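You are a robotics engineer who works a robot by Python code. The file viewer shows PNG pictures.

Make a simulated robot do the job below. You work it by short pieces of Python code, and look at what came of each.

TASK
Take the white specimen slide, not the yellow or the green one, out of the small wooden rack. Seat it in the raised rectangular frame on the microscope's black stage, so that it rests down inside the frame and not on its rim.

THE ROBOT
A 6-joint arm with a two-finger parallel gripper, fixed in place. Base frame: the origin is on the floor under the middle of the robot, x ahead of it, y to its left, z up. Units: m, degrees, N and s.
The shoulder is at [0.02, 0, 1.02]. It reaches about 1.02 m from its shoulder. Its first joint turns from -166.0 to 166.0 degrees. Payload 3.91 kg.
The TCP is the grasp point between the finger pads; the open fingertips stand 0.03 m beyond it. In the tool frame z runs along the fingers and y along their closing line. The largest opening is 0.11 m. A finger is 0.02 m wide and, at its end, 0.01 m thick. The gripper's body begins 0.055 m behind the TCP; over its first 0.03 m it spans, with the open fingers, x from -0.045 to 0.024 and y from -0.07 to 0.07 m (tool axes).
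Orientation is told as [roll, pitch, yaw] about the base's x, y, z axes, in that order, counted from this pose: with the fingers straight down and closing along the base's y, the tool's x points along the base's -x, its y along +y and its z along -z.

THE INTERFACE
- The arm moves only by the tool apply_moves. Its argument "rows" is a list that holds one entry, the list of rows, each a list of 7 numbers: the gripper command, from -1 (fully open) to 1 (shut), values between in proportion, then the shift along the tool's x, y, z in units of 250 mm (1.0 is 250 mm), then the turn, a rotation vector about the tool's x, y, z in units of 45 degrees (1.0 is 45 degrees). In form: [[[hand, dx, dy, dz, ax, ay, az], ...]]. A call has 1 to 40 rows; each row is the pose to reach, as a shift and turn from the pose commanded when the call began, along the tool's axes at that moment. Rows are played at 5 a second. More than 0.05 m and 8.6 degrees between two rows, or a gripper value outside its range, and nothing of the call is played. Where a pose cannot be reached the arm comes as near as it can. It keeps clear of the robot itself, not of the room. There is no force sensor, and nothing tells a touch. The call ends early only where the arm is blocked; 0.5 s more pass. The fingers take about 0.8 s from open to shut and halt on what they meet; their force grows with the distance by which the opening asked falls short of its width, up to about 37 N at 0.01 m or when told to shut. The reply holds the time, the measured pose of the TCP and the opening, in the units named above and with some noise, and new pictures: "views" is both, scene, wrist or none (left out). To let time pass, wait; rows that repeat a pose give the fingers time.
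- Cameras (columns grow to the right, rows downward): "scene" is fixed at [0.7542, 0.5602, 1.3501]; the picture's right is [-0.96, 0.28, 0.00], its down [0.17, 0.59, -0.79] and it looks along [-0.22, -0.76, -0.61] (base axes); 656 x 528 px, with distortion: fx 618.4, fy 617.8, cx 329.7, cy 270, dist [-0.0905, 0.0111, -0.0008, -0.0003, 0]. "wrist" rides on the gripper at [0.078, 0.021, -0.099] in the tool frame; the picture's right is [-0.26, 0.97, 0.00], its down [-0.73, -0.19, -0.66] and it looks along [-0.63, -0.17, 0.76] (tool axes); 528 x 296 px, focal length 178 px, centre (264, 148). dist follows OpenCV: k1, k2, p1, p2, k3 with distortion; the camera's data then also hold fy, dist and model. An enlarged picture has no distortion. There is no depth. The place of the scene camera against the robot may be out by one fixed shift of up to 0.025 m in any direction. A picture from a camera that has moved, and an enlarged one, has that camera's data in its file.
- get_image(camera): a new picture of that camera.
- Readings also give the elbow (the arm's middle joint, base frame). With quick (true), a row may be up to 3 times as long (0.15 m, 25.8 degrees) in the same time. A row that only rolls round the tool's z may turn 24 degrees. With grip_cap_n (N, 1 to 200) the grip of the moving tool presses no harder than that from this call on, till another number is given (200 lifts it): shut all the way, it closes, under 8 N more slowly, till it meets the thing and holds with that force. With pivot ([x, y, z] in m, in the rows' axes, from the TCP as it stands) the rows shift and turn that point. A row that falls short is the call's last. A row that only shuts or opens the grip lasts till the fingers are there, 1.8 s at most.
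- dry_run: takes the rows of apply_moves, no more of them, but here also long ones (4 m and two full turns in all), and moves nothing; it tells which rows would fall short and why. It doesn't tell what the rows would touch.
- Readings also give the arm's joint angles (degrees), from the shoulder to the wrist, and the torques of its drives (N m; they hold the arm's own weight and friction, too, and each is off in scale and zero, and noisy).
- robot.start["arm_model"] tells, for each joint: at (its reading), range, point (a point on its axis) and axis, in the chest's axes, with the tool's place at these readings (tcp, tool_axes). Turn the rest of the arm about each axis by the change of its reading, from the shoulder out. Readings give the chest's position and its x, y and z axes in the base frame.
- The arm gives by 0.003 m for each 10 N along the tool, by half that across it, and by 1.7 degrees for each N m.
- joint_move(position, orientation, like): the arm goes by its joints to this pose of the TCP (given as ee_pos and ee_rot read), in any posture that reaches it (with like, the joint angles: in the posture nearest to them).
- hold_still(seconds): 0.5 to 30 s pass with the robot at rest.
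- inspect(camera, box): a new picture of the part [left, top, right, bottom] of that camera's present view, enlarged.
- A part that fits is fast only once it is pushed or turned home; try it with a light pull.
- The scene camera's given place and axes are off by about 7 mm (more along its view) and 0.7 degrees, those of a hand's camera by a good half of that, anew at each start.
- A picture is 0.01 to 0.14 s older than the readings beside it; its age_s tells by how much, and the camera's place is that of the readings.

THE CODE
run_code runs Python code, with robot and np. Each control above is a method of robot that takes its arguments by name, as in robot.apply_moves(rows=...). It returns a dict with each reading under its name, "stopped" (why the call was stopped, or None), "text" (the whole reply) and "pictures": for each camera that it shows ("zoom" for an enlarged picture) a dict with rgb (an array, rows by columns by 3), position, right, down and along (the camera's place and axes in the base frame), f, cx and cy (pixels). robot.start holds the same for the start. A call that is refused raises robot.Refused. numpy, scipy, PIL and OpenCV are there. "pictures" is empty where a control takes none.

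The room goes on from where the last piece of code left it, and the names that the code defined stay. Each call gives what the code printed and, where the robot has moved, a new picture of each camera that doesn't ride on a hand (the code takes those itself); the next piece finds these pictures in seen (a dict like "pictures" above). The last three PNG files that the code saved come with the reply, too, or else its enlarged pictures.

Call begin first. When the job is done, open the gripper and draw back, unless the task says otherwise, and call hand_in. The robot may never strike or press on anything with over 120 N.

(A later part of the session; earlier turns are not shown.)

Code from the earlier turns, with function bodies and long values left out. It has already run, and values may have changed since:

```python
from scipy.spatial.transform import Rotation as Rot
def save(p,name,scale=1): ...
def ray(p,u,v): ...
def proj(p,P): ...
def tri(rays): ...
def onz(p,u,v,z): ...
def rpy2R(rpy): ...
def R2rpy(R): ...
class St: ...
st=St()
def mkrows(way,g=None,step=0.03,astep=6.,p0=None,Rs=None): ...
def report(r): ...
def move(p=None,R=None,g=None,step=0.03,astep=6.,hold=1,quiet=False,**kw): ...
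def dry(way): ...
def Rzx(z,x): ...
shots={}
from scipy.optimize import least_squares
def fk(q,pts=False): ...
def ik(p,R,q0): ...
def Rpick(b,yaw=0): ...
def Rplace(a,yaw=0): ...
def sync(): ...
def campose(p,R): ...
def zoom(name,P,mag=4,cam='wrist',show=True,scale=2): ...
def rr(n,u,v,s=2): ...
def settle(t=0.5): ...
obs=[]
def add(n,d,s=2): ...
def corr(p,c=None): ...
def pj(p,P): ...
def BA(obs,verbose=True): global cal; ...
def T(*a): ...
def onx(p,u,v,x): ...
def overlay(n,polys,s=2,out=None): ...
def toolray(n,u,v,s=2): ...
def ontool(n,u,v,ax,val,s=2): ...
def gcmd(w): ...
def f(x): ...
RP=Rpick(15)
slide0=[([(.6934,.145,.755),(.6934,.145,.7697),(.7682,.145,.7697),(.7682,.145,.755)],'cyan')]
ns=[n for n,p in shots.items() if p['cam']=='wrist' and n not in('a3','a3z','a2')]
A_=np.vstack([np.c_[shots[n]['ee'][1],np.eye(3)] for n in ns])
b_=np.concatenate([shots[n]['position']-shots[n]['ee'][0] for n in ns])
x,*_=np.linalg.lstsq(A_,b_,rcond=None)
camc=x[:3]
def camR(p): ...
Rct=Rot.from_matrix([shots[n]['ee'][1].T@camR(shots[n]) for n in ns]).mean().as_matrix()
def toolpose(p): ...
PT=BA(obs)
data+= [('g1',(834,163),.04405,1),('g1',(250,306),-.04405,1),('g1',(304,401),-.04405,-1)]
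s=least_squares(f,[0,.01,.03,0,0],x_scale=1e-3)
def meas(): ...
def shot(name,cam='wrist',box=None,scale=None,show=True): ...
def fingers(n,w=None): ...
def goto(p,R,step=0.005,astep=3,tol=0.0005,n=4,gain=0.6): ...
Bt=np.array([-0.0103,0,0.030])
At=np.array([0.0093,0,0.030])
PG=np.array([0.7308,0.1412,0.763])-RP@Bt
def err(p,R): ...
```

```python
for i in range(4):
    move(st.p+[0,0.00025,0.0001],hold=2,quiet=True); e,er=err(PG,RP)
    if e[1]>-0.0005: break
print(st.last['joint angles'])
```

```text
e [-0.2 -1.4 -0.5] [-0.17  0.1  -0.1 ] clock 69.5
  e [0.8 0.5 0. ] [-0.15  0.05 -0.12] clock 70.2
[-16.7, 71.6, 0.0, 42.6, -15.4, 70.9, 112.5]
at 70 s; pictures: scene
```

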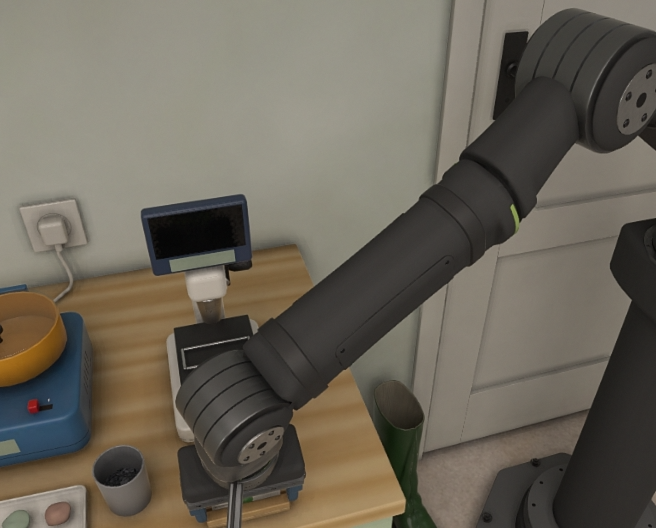

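```python
move(g=gcmd(0.080),hold=3,grip_cap_n=6)
move(g=1,hold=8,grip_cap_n=6); report(settle())
err(PG,RP)
zoom('g3',[0.731,0.145,0.765],2.8,show=False); overlay('g3',fingers('g3')+slide0)
```

```text
pos [0.7307 0.1604 0.7932] rot [-0.1, -15.2, -90.1] w 0.0799 err mm [2.5902 2.3941 0.9466] deg [-0.04 -0.01 -0.06] stopped None
  q [-16.7, 71.6, 0.0, 42.6, -15.4, 70.9, 112.5] tq [-0.72, -34.02, 0.11, -8.62, 0.05, -0.21, 0.21]
pos [0.7307 0.1604 0.7932] rot [-0.1, -15.2, -90.1] w 0.0755 err mm [2.5902 2.3941 0.9466] deg [-0.04 -0.01 -0.06] stopped None
  q [-16.7, 71.6, 0.0, 42.6, -15.4, 70.9, 112.5] tq [-0.9, -34.06, 0.24, -8.39, 0.0, -0.16, 0.19]
pos [0.7307 0.1604 0.7932] rot [-0.1, -15.2, -90.1] w 0.0755 err mm [2.5902 2.3941 0.9466] deg [-0.04 -0.01 -0.06] stopped None
  q [-16.7, 71.6, 0.0, 42.6, -15.4, 70.9, 112.5] tq [-0.9, -34.12, 0.27, -8.42, -0.02, -0.17, 0.22]
  e [0.7 0.6 0. ] [-0.15  0.05 -0.12] clock 75.6
at 76 s; pictures: scene, g3_o.png
```

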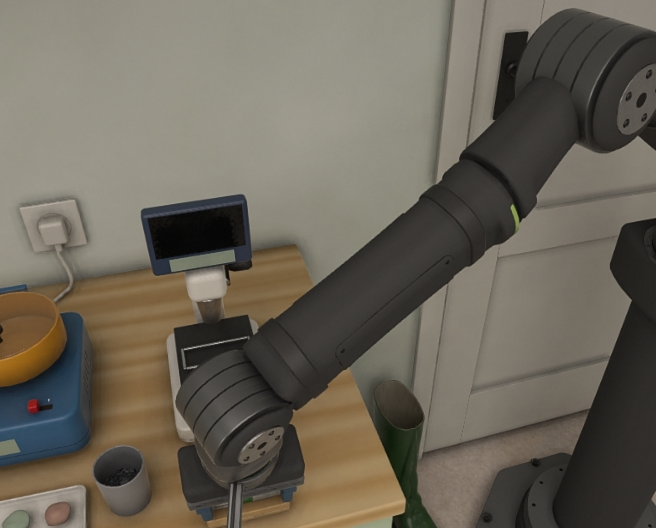

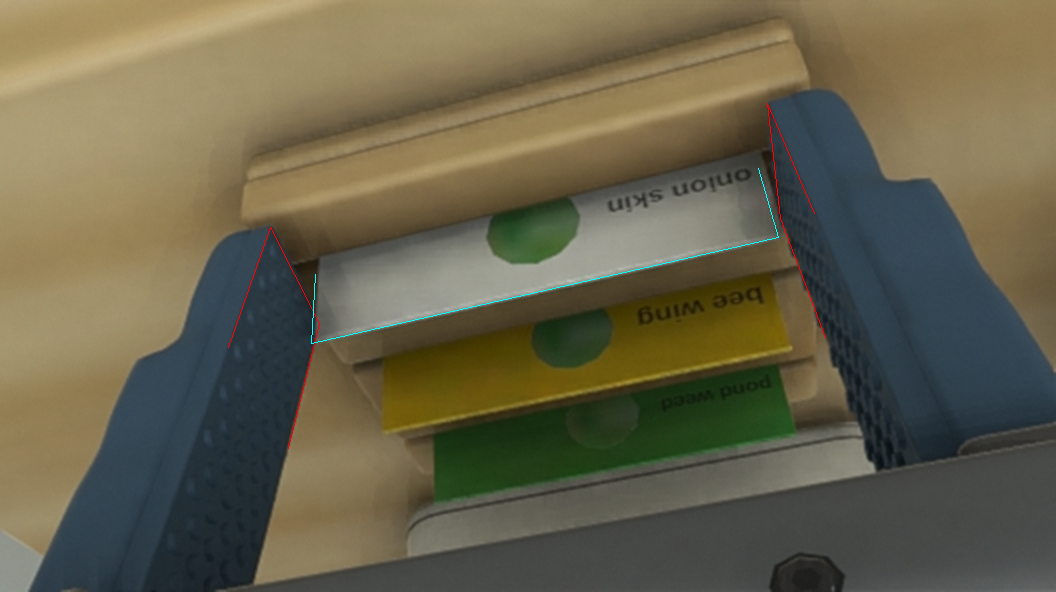

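```python
pe,Re=shots['g3']['ee']
SLt=np.array([Re.T@(np.array(v)-pe) for v in [(.694,.145,.7447),(.694,.145,.7697),(.769,.145,.7697),(.769,.145,.7447),(.694,.145,.7447)]])
print(SLt*1000)
def held(n,c='cyan'):
    pe,Re=shots[n]['ee']; return [([pe+Re@v for v in SLt],c)]
move(st.p+[0,0,0.006],step=0.0015,hold=2); err(PG,RP)
zoom('g4',[0.731,0.145,0.768],2.8,show=False); overlay('g4',held('g4'))
```

```text
[[ -2.3944 -37.474   46.9345]
 [ -8.929  -37.4965  22.8037]
 [ -8.8002  37.5033  22.6988]
 [ -2.2656  37.5258  46.8296]
 [ -2.3944 -37.474   46.9345]]
pos [0.7303 0.1588 0.7976] rot [-0.1, -15.2, -90.1] w 0.0755 err mm [ 2.1902  0.7941 -0.6534] deg [-0.04 -0.01 -0.06] stopped None
  q [-16.7, 71.0, 0.0, 42.8, -15.3, 71.3, 112.4] tq [-0.92, -34.28, 0.02, -8.7, 0.05, -0.07, 0.21]
  e [-0.9 -0.4  7.2] [-0.15  0.05 -0.1 ] clock 76.9
at 77 s; pictures: scene, g4_o.png
```

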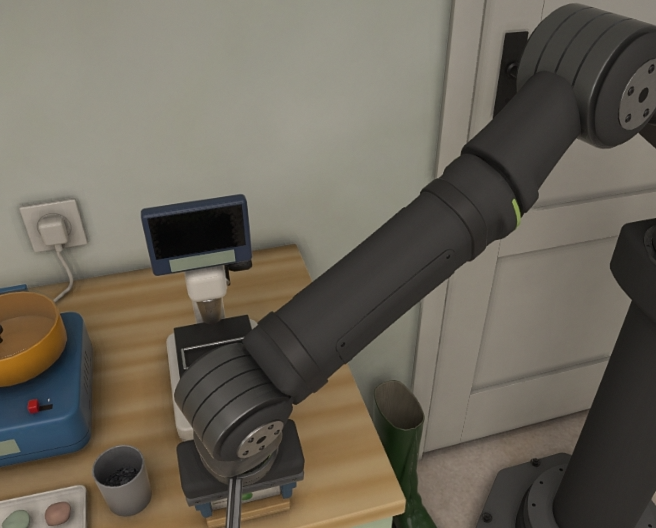

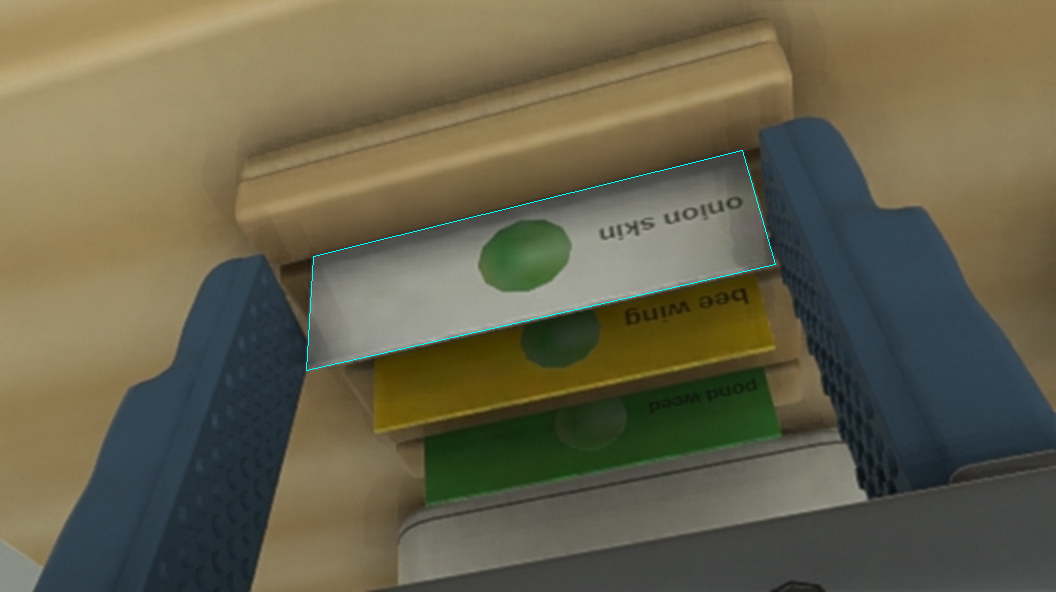

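```python
move(st.p+[0,0,0.014],step=0.002,hold=0,quiet=True)
move(st.p+[0,0,0.045],step=0.008,hold=2); err(PG,RP)
def zheld(n,mag=2.8,extra=[]):
    pe,Re=meas(); zoom(n,pe+Re@SLt[:4].mean(0),mag,show=False); overlay(n,held(n)+extra)
zheld('g5'); save(shots['g5'],'g5.png',2)
```

```text
pos [0.7285 0.1613 0.8571] rot [-0.1, -15.2, -90.1] w 0.0755 err mm [ 0.3902  3.2941 -0.1534] deg [-0.04 -0.01 -0.06] stopped None
  q [-16.8, 66.5, 0.0, 42.8, -15.0, 75.8, 111.2] tq [-0.91, -33.01, 0.11, -8.95, -0.08, -0.11, 0.26]
  e [-1.5  1.3 66.6] [-0.19  0.06 -0.15] clock 80.4
at 80 s; pictures: scene, g5_o.png, g5.png
```

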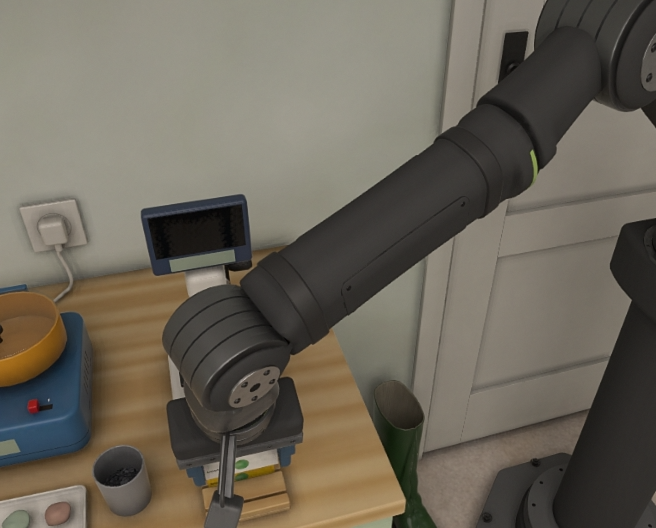

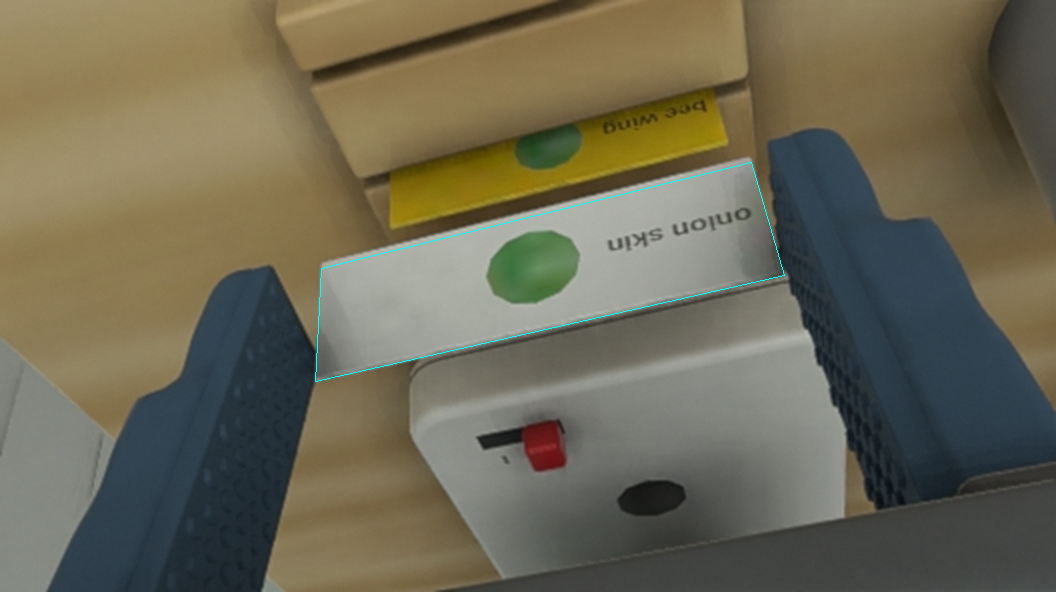

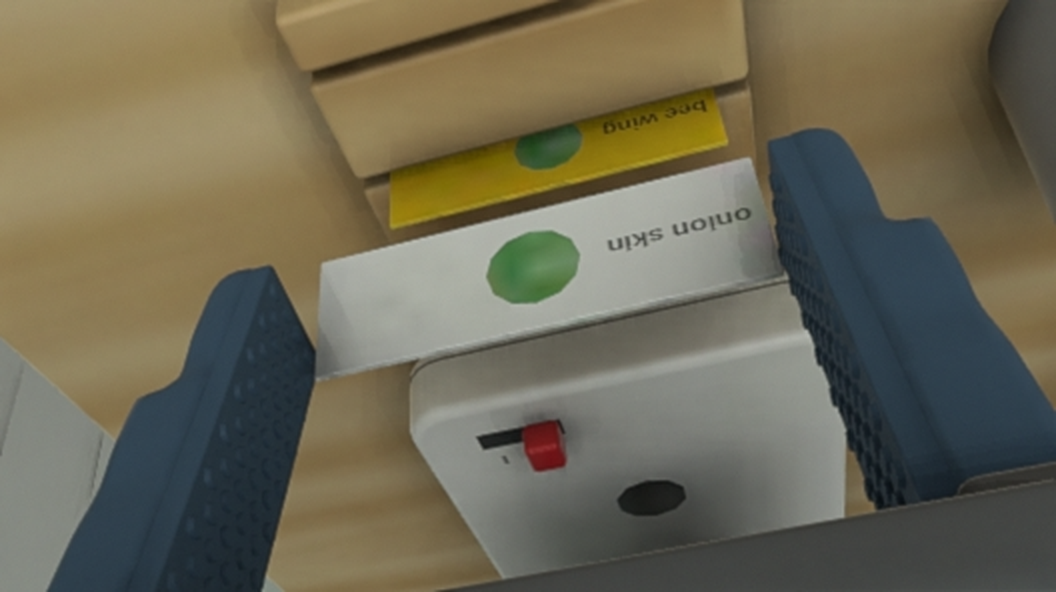

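```python
move([0.70,0.15,0.86],rpy2R([0,0,-70]),step=0.01,astep=4,hold=0,quiet=True)
move([0.69,0.15,0.86],rpy2R([0,0,10]),step=0.01,astep=5,hold=0,quiet=True)
move([0.70,0.14,0.86],Rplace(65),step=0.01,astep=5,hold=0,quiet=True)
move([0.729,0.10,0.865],Rplace(27),step=0.01,astep=4,hold=2)
zheld('h1')
p=shot('h1f')
```

```text
pos [0.7292 0.1018 0.8654] rot [0.0, 63.1, 89.8] w 0.0755 err mm [0.2 1.8 0.4] deg [-0.1  0.  -0.2] stopped None
  q [-21.8, 78.1, 0.0, 33.8, -56.6, 97.9, -60.3] tq [-0.82, -35.28, 0.06, -8.13, -0.57, 0.17, 0.21]
at 92 s; pictures: scene, h1_o.png, h1f.png
```

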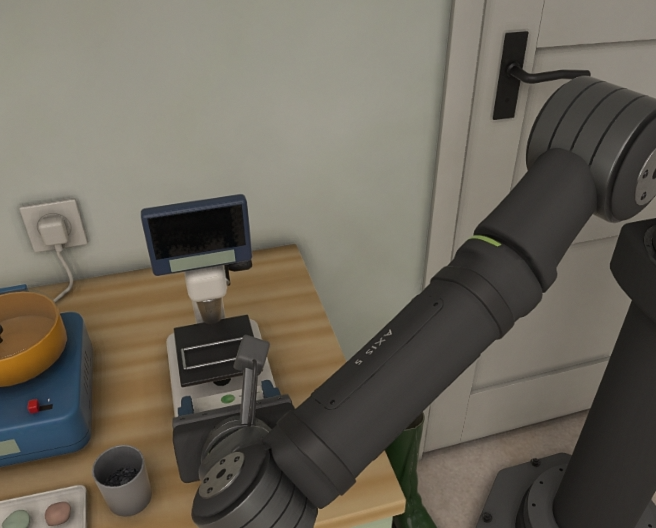

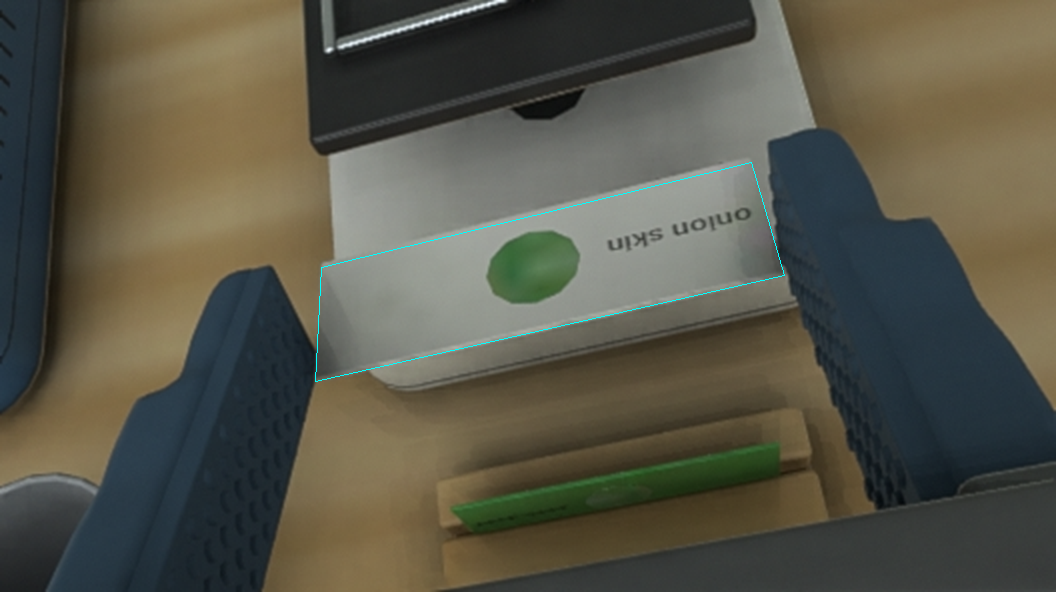

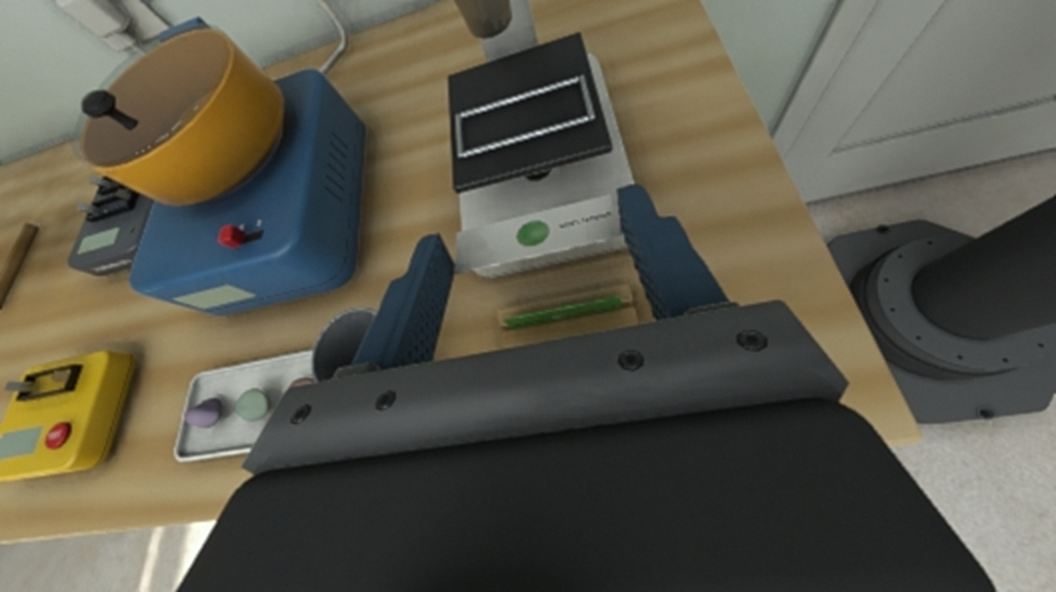

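```python
RQ=Rplace(32,0.3)
Ft=(SLt[0]+SLt[3])/2+np.array([0,0,0.0003]); Nt=(SLt[1]+SLt[2])/2
Ft[1]=Nt[1]=0
PQ=np.array([0.7303,-0.0412,0])-RQ@Ft
PQ[2]=0.8182-(RQ@Bt)[2]
def where():
    pe,Re=meas(); print('  far',pe+Re@Ft,'near',pe+Re@Nt,'B',pe+Re@Bt,'long axis',Re[:,1].round(4),'tq',st.last['joint torques'])
print(PQ,'far',PQ+RQ@Ft,'near',PQ+RQ@Nt,'cam',PQ+RQ@camc)
pm,Rm=meas(); st.off=st.p-pm; st.dR=np.eye(3); print(st.off)
st.off=np.array([-0.0018,-0.001,0.0028])
dry([(PQ+[0,0.04,0.02],RQ),(PQ+[0,0,0.015],RQ),(PQ,RQ)])
move(PQ+[0,0.04,0.02]+st.off,RQ,step=0.01,astep=2,hold=0,quiet=True)
move(PQ+[0,0,0.015]+st.off,RQ,step=0.005,hold=2); err(PQ,RQ); where()
def rect(x0,x1,y0,y1,z): return [(x0,y0,z),(x1,y0,z),(x1,y1,z),(x0,y1,z),(x0,y0,z)]
frame0=[([PT[k] for k in ('Fnb','Fnf','Fff','Ffb','Fnb')],'red')]
zheld('h2',2.5,frame0)
p=shot('h2s','scene',[150,250,330,430])
```

```text
[ 0.7301 -0.0024  0.8428] far [ 0.7303 -0.0412  0.8159] near [ 0.7302 -0.017   0.8233] cam [0.709  0.0406 0.962 ]
[-0.0004 -0.0019  0.0021]
every row is in reach
pos [ 0.7299 -0.0038  0.861 ] rot [0.0, 58.0, 90.4] w 0.0755 err mm [ 1.603  -0.3774  0.3675] deg [-0.   0.   0.1] stopped None
  q [-13.6, 71.6, 0.0, 46.0, -55.9, 85.9, -59.8] tq [-0.74, -33.4, 0.26, -8.03, -0.64, 0.26, 0.21]
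  e [ 0.6  0.6 16.2] [-0.28  0.01  0.06] clock 96.2
  far [ 0.731  -0.0407  0.8323] near [ 0.7308 -0.0165  0.8396] B [ 0.7309 -0.0219  0.8345] long axis [-1.     -0.0063  0.0002] tq [-0.74, -33.4, 0.26, -8.03, -0.64, 0.26, 0.21]
at 96 s; pictures: scene, h2_o.png, h2s.png
```

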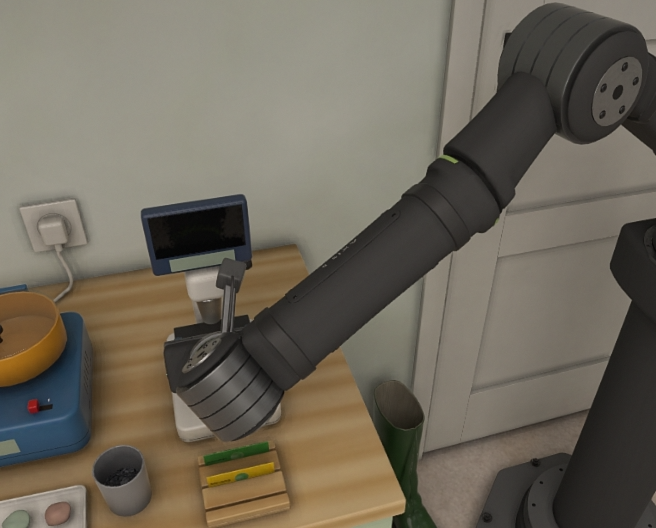

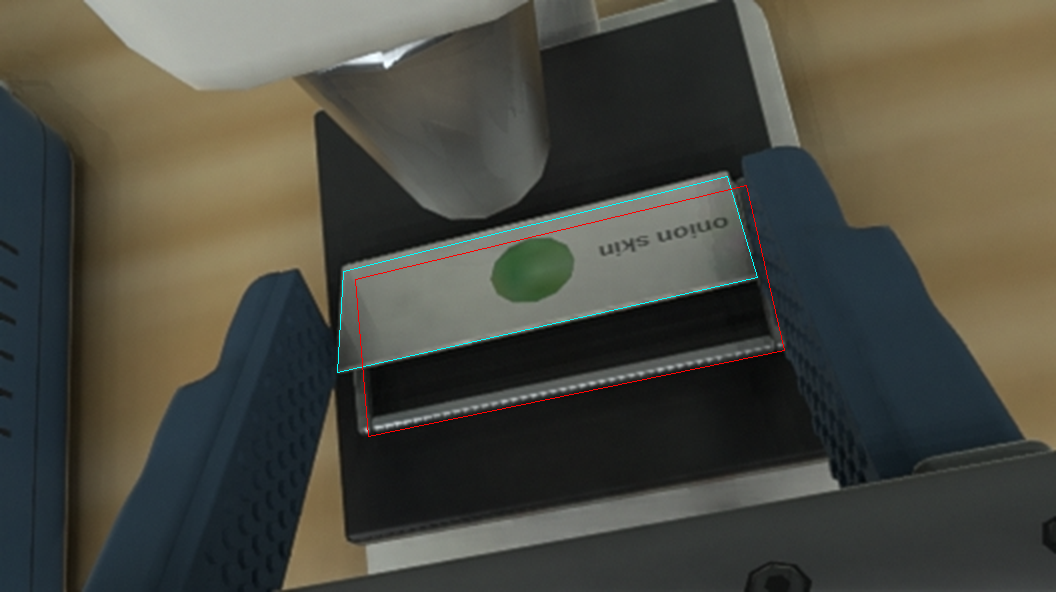

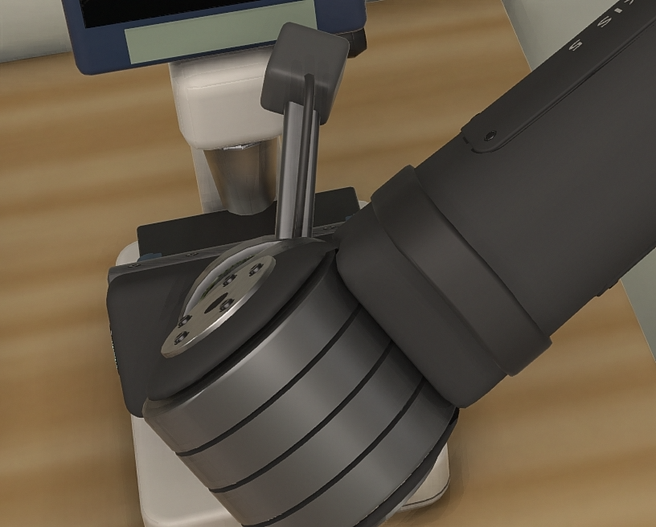

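```python
PQ=PQ+[0.0007,-0.0006,0]
pm,Rm=meas(); d=PQ+[0,0,0.004]-pm; print(d)
move(st.p+d*[0.5,0.5,1],step=0.002,hold=2); err(PQ,RQ); where()
zheld('h3',3,frame0); save(shots['h3'],'h3.png',2)
```

```text
[ 0.0001 -0.0012 -0.0122]
pos [ 0.7305 -0.0023  0.8488] rot [0.0, 58.1, 90.4] w 0.0755 err mm [2.1714 1.715  0.3976] deg [-0.1 -0.   0.1] stopped None
  q [-13.5, 72.7, 0.0, 45.6, -56.0, 85.4, -59.3] tq [-0.83, -33.75, 0.28, -7.69, -0.66, 0.23, 0.2]
  e [ 0.  -0.7  4.9] [-0.11 -0.08  0.05] clock 98.1
  far [ 0.7311 -0.0425  0.8209] near [ 0.7309 -0.0183  0.8282] B [ 0.731  -0.0237  0.8232] long axis [-1.     -0.0061 -0.0013] tq [-0.83, -33.75, 0.28, -7.69, -0.66, 0.23, 0.2]
at 98 s; pictures: scene, h3_o.png, h3.png
```

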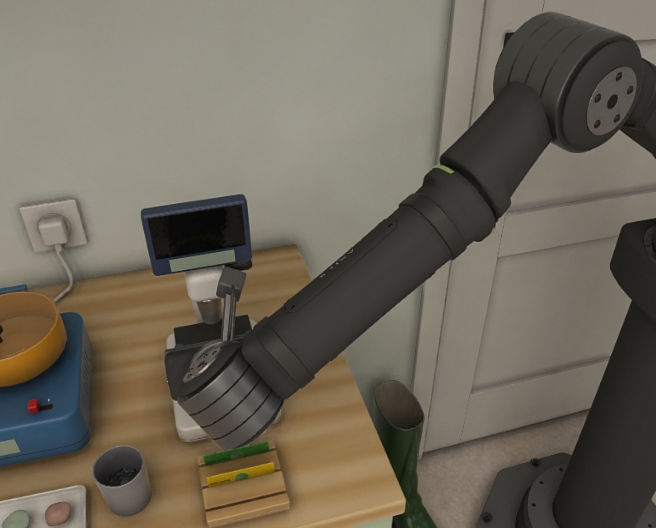

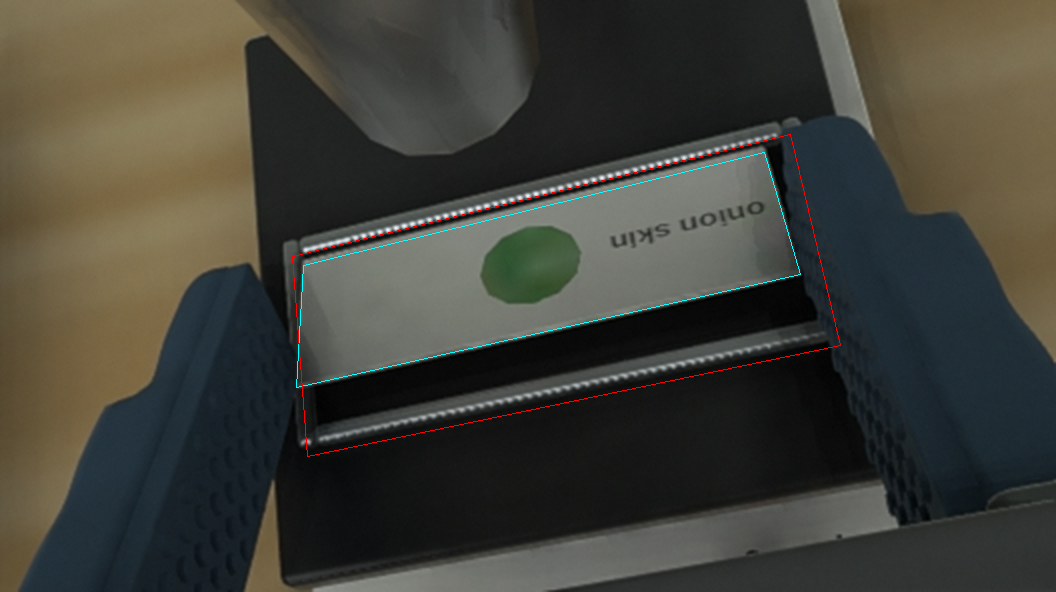

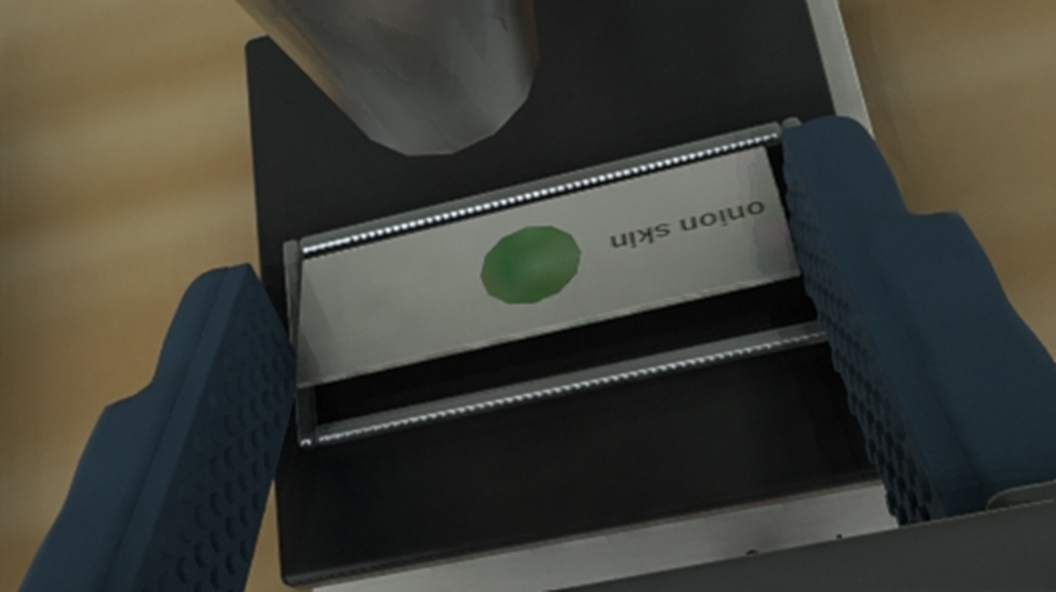

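```python
def fitframe(n,d,zs=0.001):
    p=corr(shots[n])
    def f(x):
        return np.r_[np.ravel([((pj(p,PT[k]+x)[0]+.5)*2-.5-uv)/1.5 for k,uv in d.items()]),x[2]/zs]
    s=least_squares(f,np.zeros(3),x_scale=1e-3); x=s.x
    pe,Re=shots[n]['ee']; C=np.mean([PT[k] for k in ('Fnb','Fnf','Fff','Ffb')],0)+x
    print(n,'frame shift mm',x*1000,'res',s.fun.round(1))
    print('  rel. to frame centre/top (mm): far',(pe+Re@Ft-C)*1000,'near',(pe+Re@Nt-C)*1000,'B',(pe+Re@Bt-C)*1000)
    return x
x=fitframe('h3',dict(Ffb=(291,242),Fnb=(791,119),Fff=(306,442)))
x=fitframe('h3',dict(Ffb=(291,242),Fnb=(791,119),Fff=(306,442)),0.01)
```

```text
h3 frame shift mm [-0.3904 -2.0678  0.9698] res [ 0.4  0.3 -0.5 -0.2  0.1 -0.   1. ]
  rel. to frame centre/top (mm): far [  1.1183 -11.5924   2.87  ] near [ 0.9613 12.6033 10.2261] B [1.0008 7.2067 5.1784]
h3 frame shift mm [-0.4331 -1.9558  1.1934] res [ 0.2  0.3 -0.2 -0.4 -0.1  0.1  0.1]
  rel. to frame centre/top (mm): far [  1.161  -11.7043   2.6464] near [ 1.004  12.4914 10.0025] B [1.0435 7.0947 4.9548]
at 98 s; pictures: none, as the robot has not moved
```

```python
move(st.p+[-0.0004,-0.0002,-0.0035],step=0.001,hold=2); err(PQ,RQ); where()
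zheld('h4',3,frame0); save(shots['h4'],'h4.png',2)
```

```text
pos [ 0.7304 -0.0031  0.845 ] rot [0.0, 58.1, 90.4] w 0.0755 err mm [2.4714 1.115  0.0976] deg [-0.1 -0.   0.1] stopped None
  q [-13.5, 73.0, 0.0, 45.8, -56.1, 85.2, -58.9] tq [-1.0, -33.6, 0.32, -7.76, -0.61, 0.19, 0.2]
  e [-1.   0.   0.2] [-0.12  0.05  0.12] clock 99.4
  far [ 0.7301 -0.0418  0.8161] near [ 0.7299 -0.0176  0.8235] B [ 0.7299 -0.023   0.8184] long axis [-1.     -0.0073  0.0008] tq [-1.0, -33.6, 0.32, -7.76, -0.61, 0.19, 0.2]
at 99 s; pictures: scene, h4_o.png, h4.png
```

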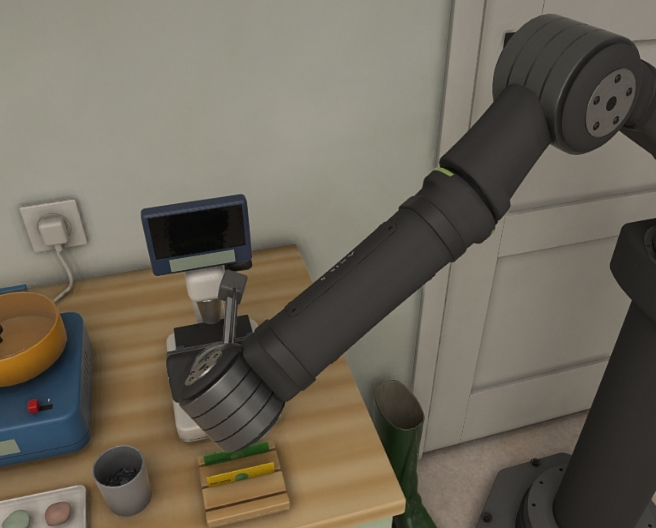

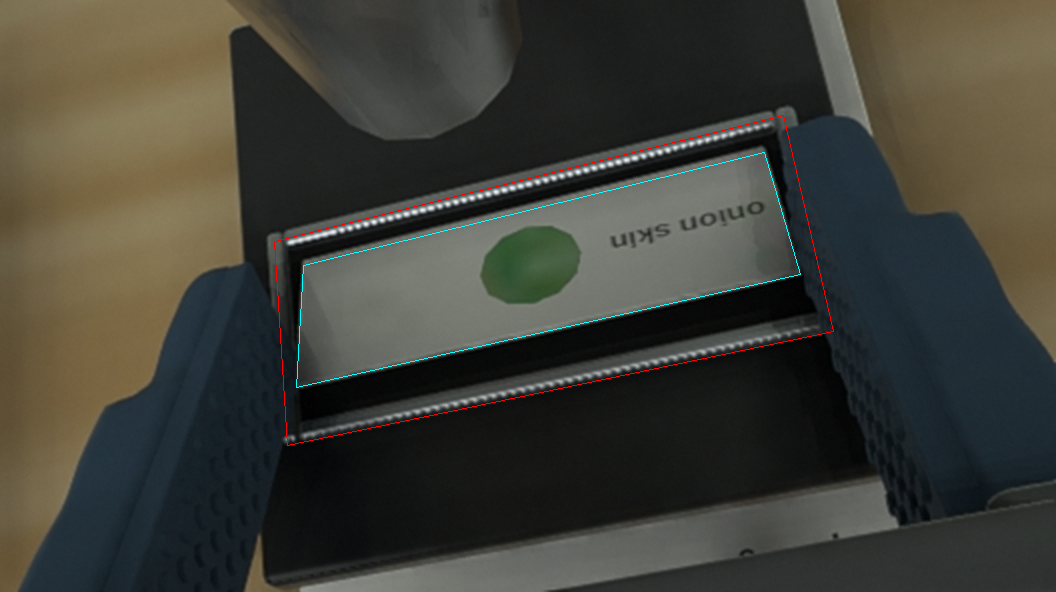

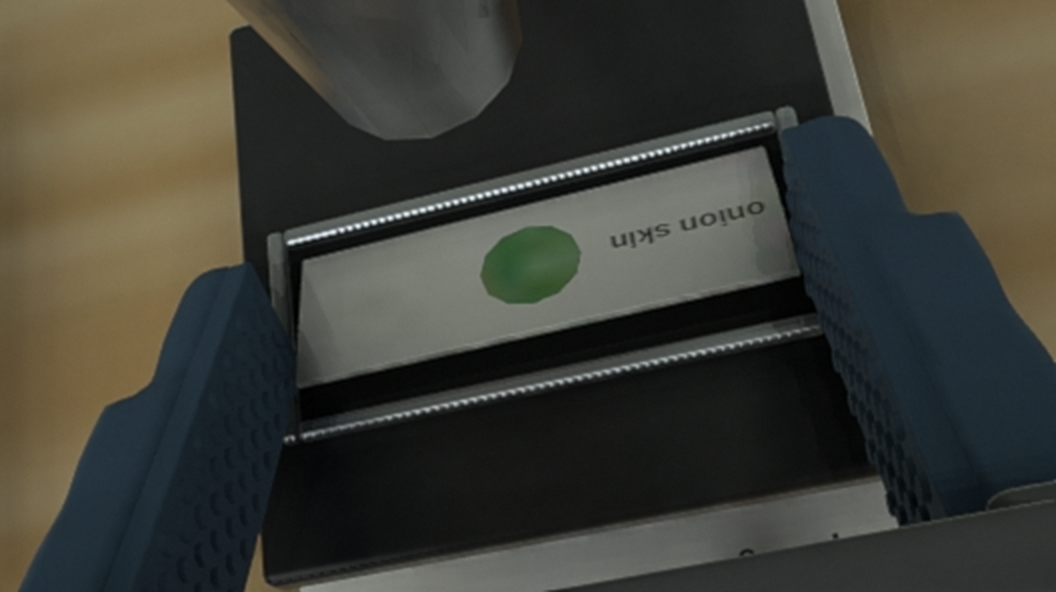

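```python
x=fitframe('h4',dict(Ffb=(276,234),Fnb=(785,108),Fff=(290,439)))
x=fitframe('h4',dict(Ffb=(276,234),Fnb=(785,108),Fff=(290,439)),0.01)
```

```text
h4 frame shift mm [-0.4765 -0.9501  0.2657] res [ 0.   0.3  0.2  0.2 -0.2 -0.6  0.3]
  rel. to frame centre/top (mm): far [  0.1911 -12.0075  -1.1587] near [ 0.02   12.1892  6.1938] B [0.0553 6.7917 1.1469]
h4 frame shift mm [-0.4877 -0.9216  0.3214] res [-0.   0.3  0.3  0.2 -0.3 -0.5  0. ]
  rel. to frame centre/top (mm): far [  0.2023 -12.036   -1.2144] near [ 0.0312 12.1607  6.1381] B [0.0665 6.7633 1.0912]
at 99 s; pictures: none, as the robot has not moved
```

```python
move(g=gcmd(0.088),hold=6); report(settle()); where()
zoom('h5',[0.73,-0.029,0.816],3)
```

```text
pos [ 0.7304 -0.0031  0.845 ] rot [0.0, 58.1, 90.4] w 0.0886 err mm [2.4714 1.115  0.0976] deg [-0.1 -0.   0.1] stopped None
  q [-13.5, 73.0, 0.0, 45.8, -56.1, 85.2, -58.9] tq [-0.93, -33.72, 0.16, -7.82, -0.63, 0.24, 0.2]
pos [ 0.7304 -0.0031  0.845 ] rot [0.0, 58.1, 90.4] w 0.0886 err mm [2.4714 1.115  0.0976] deg [-0.1 -0.   0.1] stopped None
  q [-13.5, 73.0, 0.0, 45.8, -56.1, 85.2, -58.9] tq [-0.94, -33.55, 0.1, -7.83, -0.58, 0.24, 0.16]
  far [ 0.7301 -0.0418  0.8161] near [ 0.7299 -0.0176  0.8235] B [ 0.7299 -0.023   0.8184] long axis [-1.     -0.0074  0.0008] tq [-0.94, -33.55, 0.1, -7.83, -0.58, 0.24, 0.16]
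at 102 s; pictures: scene, h5.png
```

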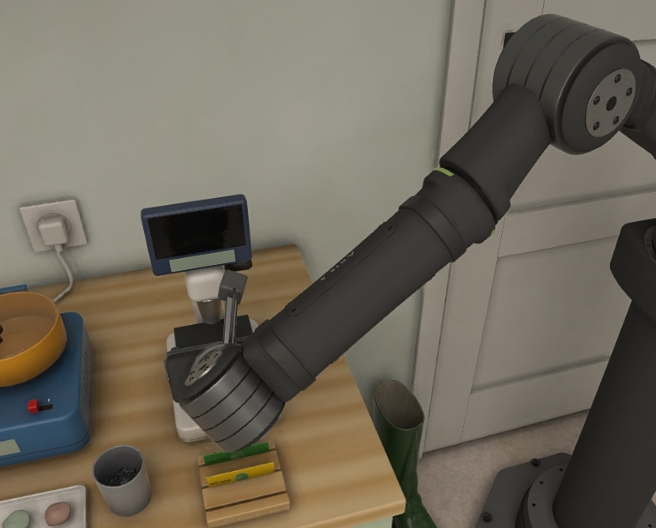

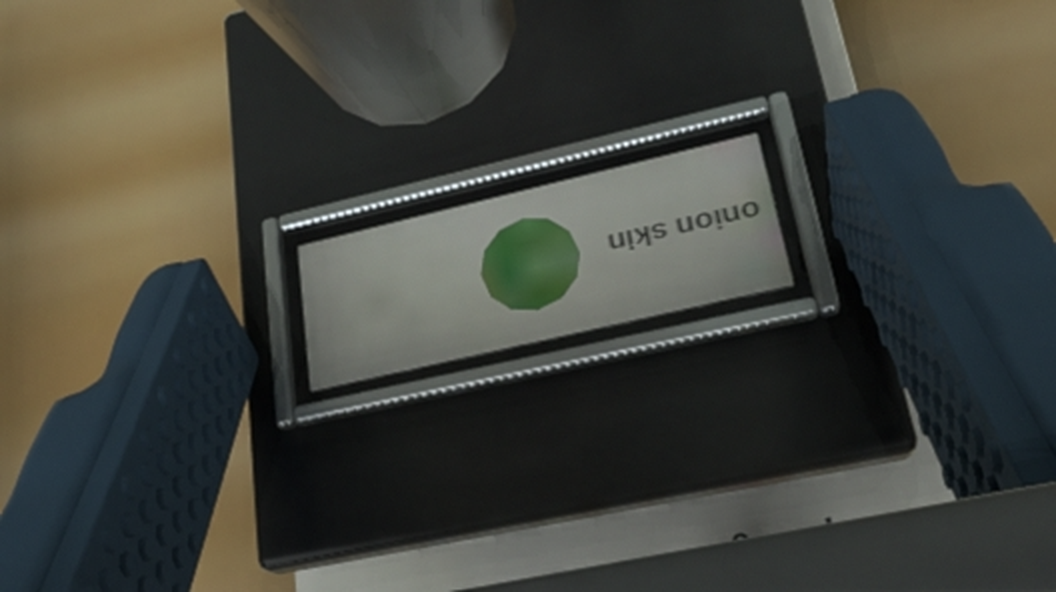

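```python
move(st.p+[0,0.002,0.012],step=0.003,hold=0,quiet=True)
move(st.p+[0,0.09,0.02],step=0.012,hold=1,quiet=True)
move(g=-1,hold=4,quiet=True); settle()
zoom('e1',[0.73,-0.029,0.816],4)
move([0.66,0.17,0.93],Rplace(50,10),step=0.02,astep=4,hold=0,quiet=True)
move([0.52,0.12,1.02],rpy2R([0,0,45]),step=0.025,astep=5,hold=2); settle(1.0)
p=shot('e2','scene',[160,300,280,400])
p=shot('e3','scene',[130,340,330,528])
```

```text
pos [0.5208 0.1197 1.0191] rot [-0.1, -0.1, 45.3] w 0.11 err mm [ 0.8 -0.3 -0.9] deg [ 0.   -0.14  0.3 ] stopped None
  q [-13.6, 26.3, 0.0, 86.8, -0.1, 66.7, -31.6] tq [-0.85, -19.28, 0.11, -8.84, 0.28, -0.16, 0.16]
at 113 s; pictures: scene, e1.png, e2.png, e3.png
```

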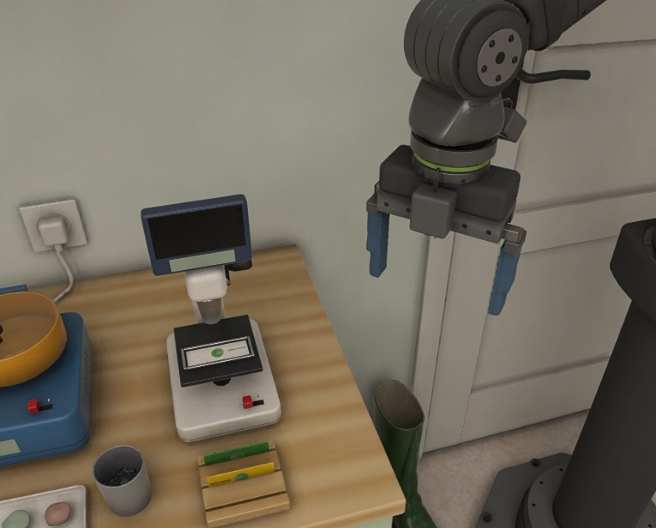

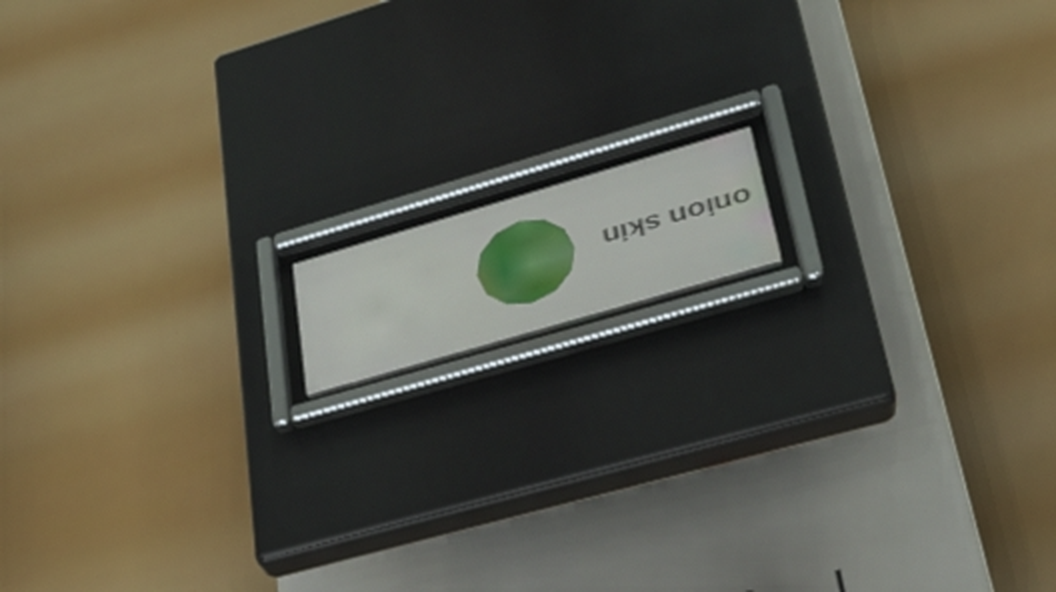

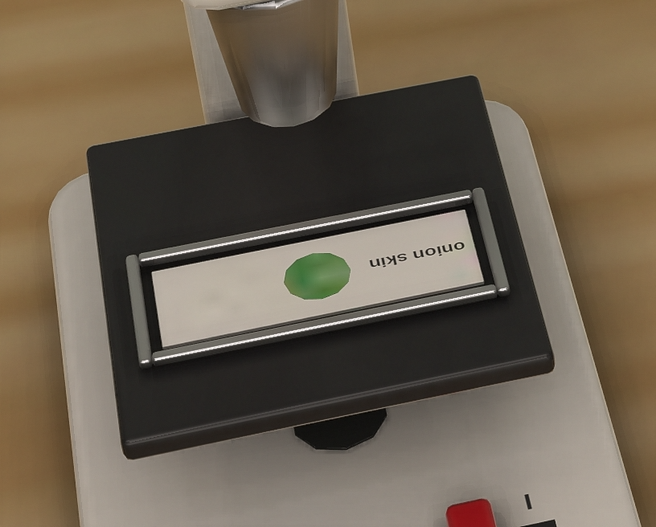

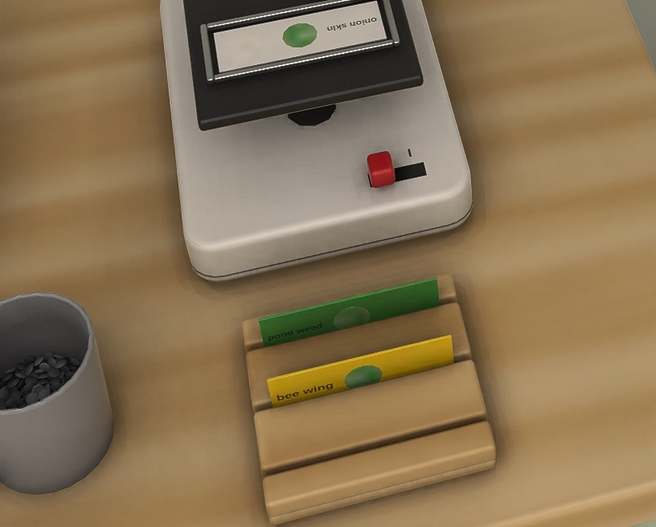

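Request:
hand_in()

```text
Handed in.
```

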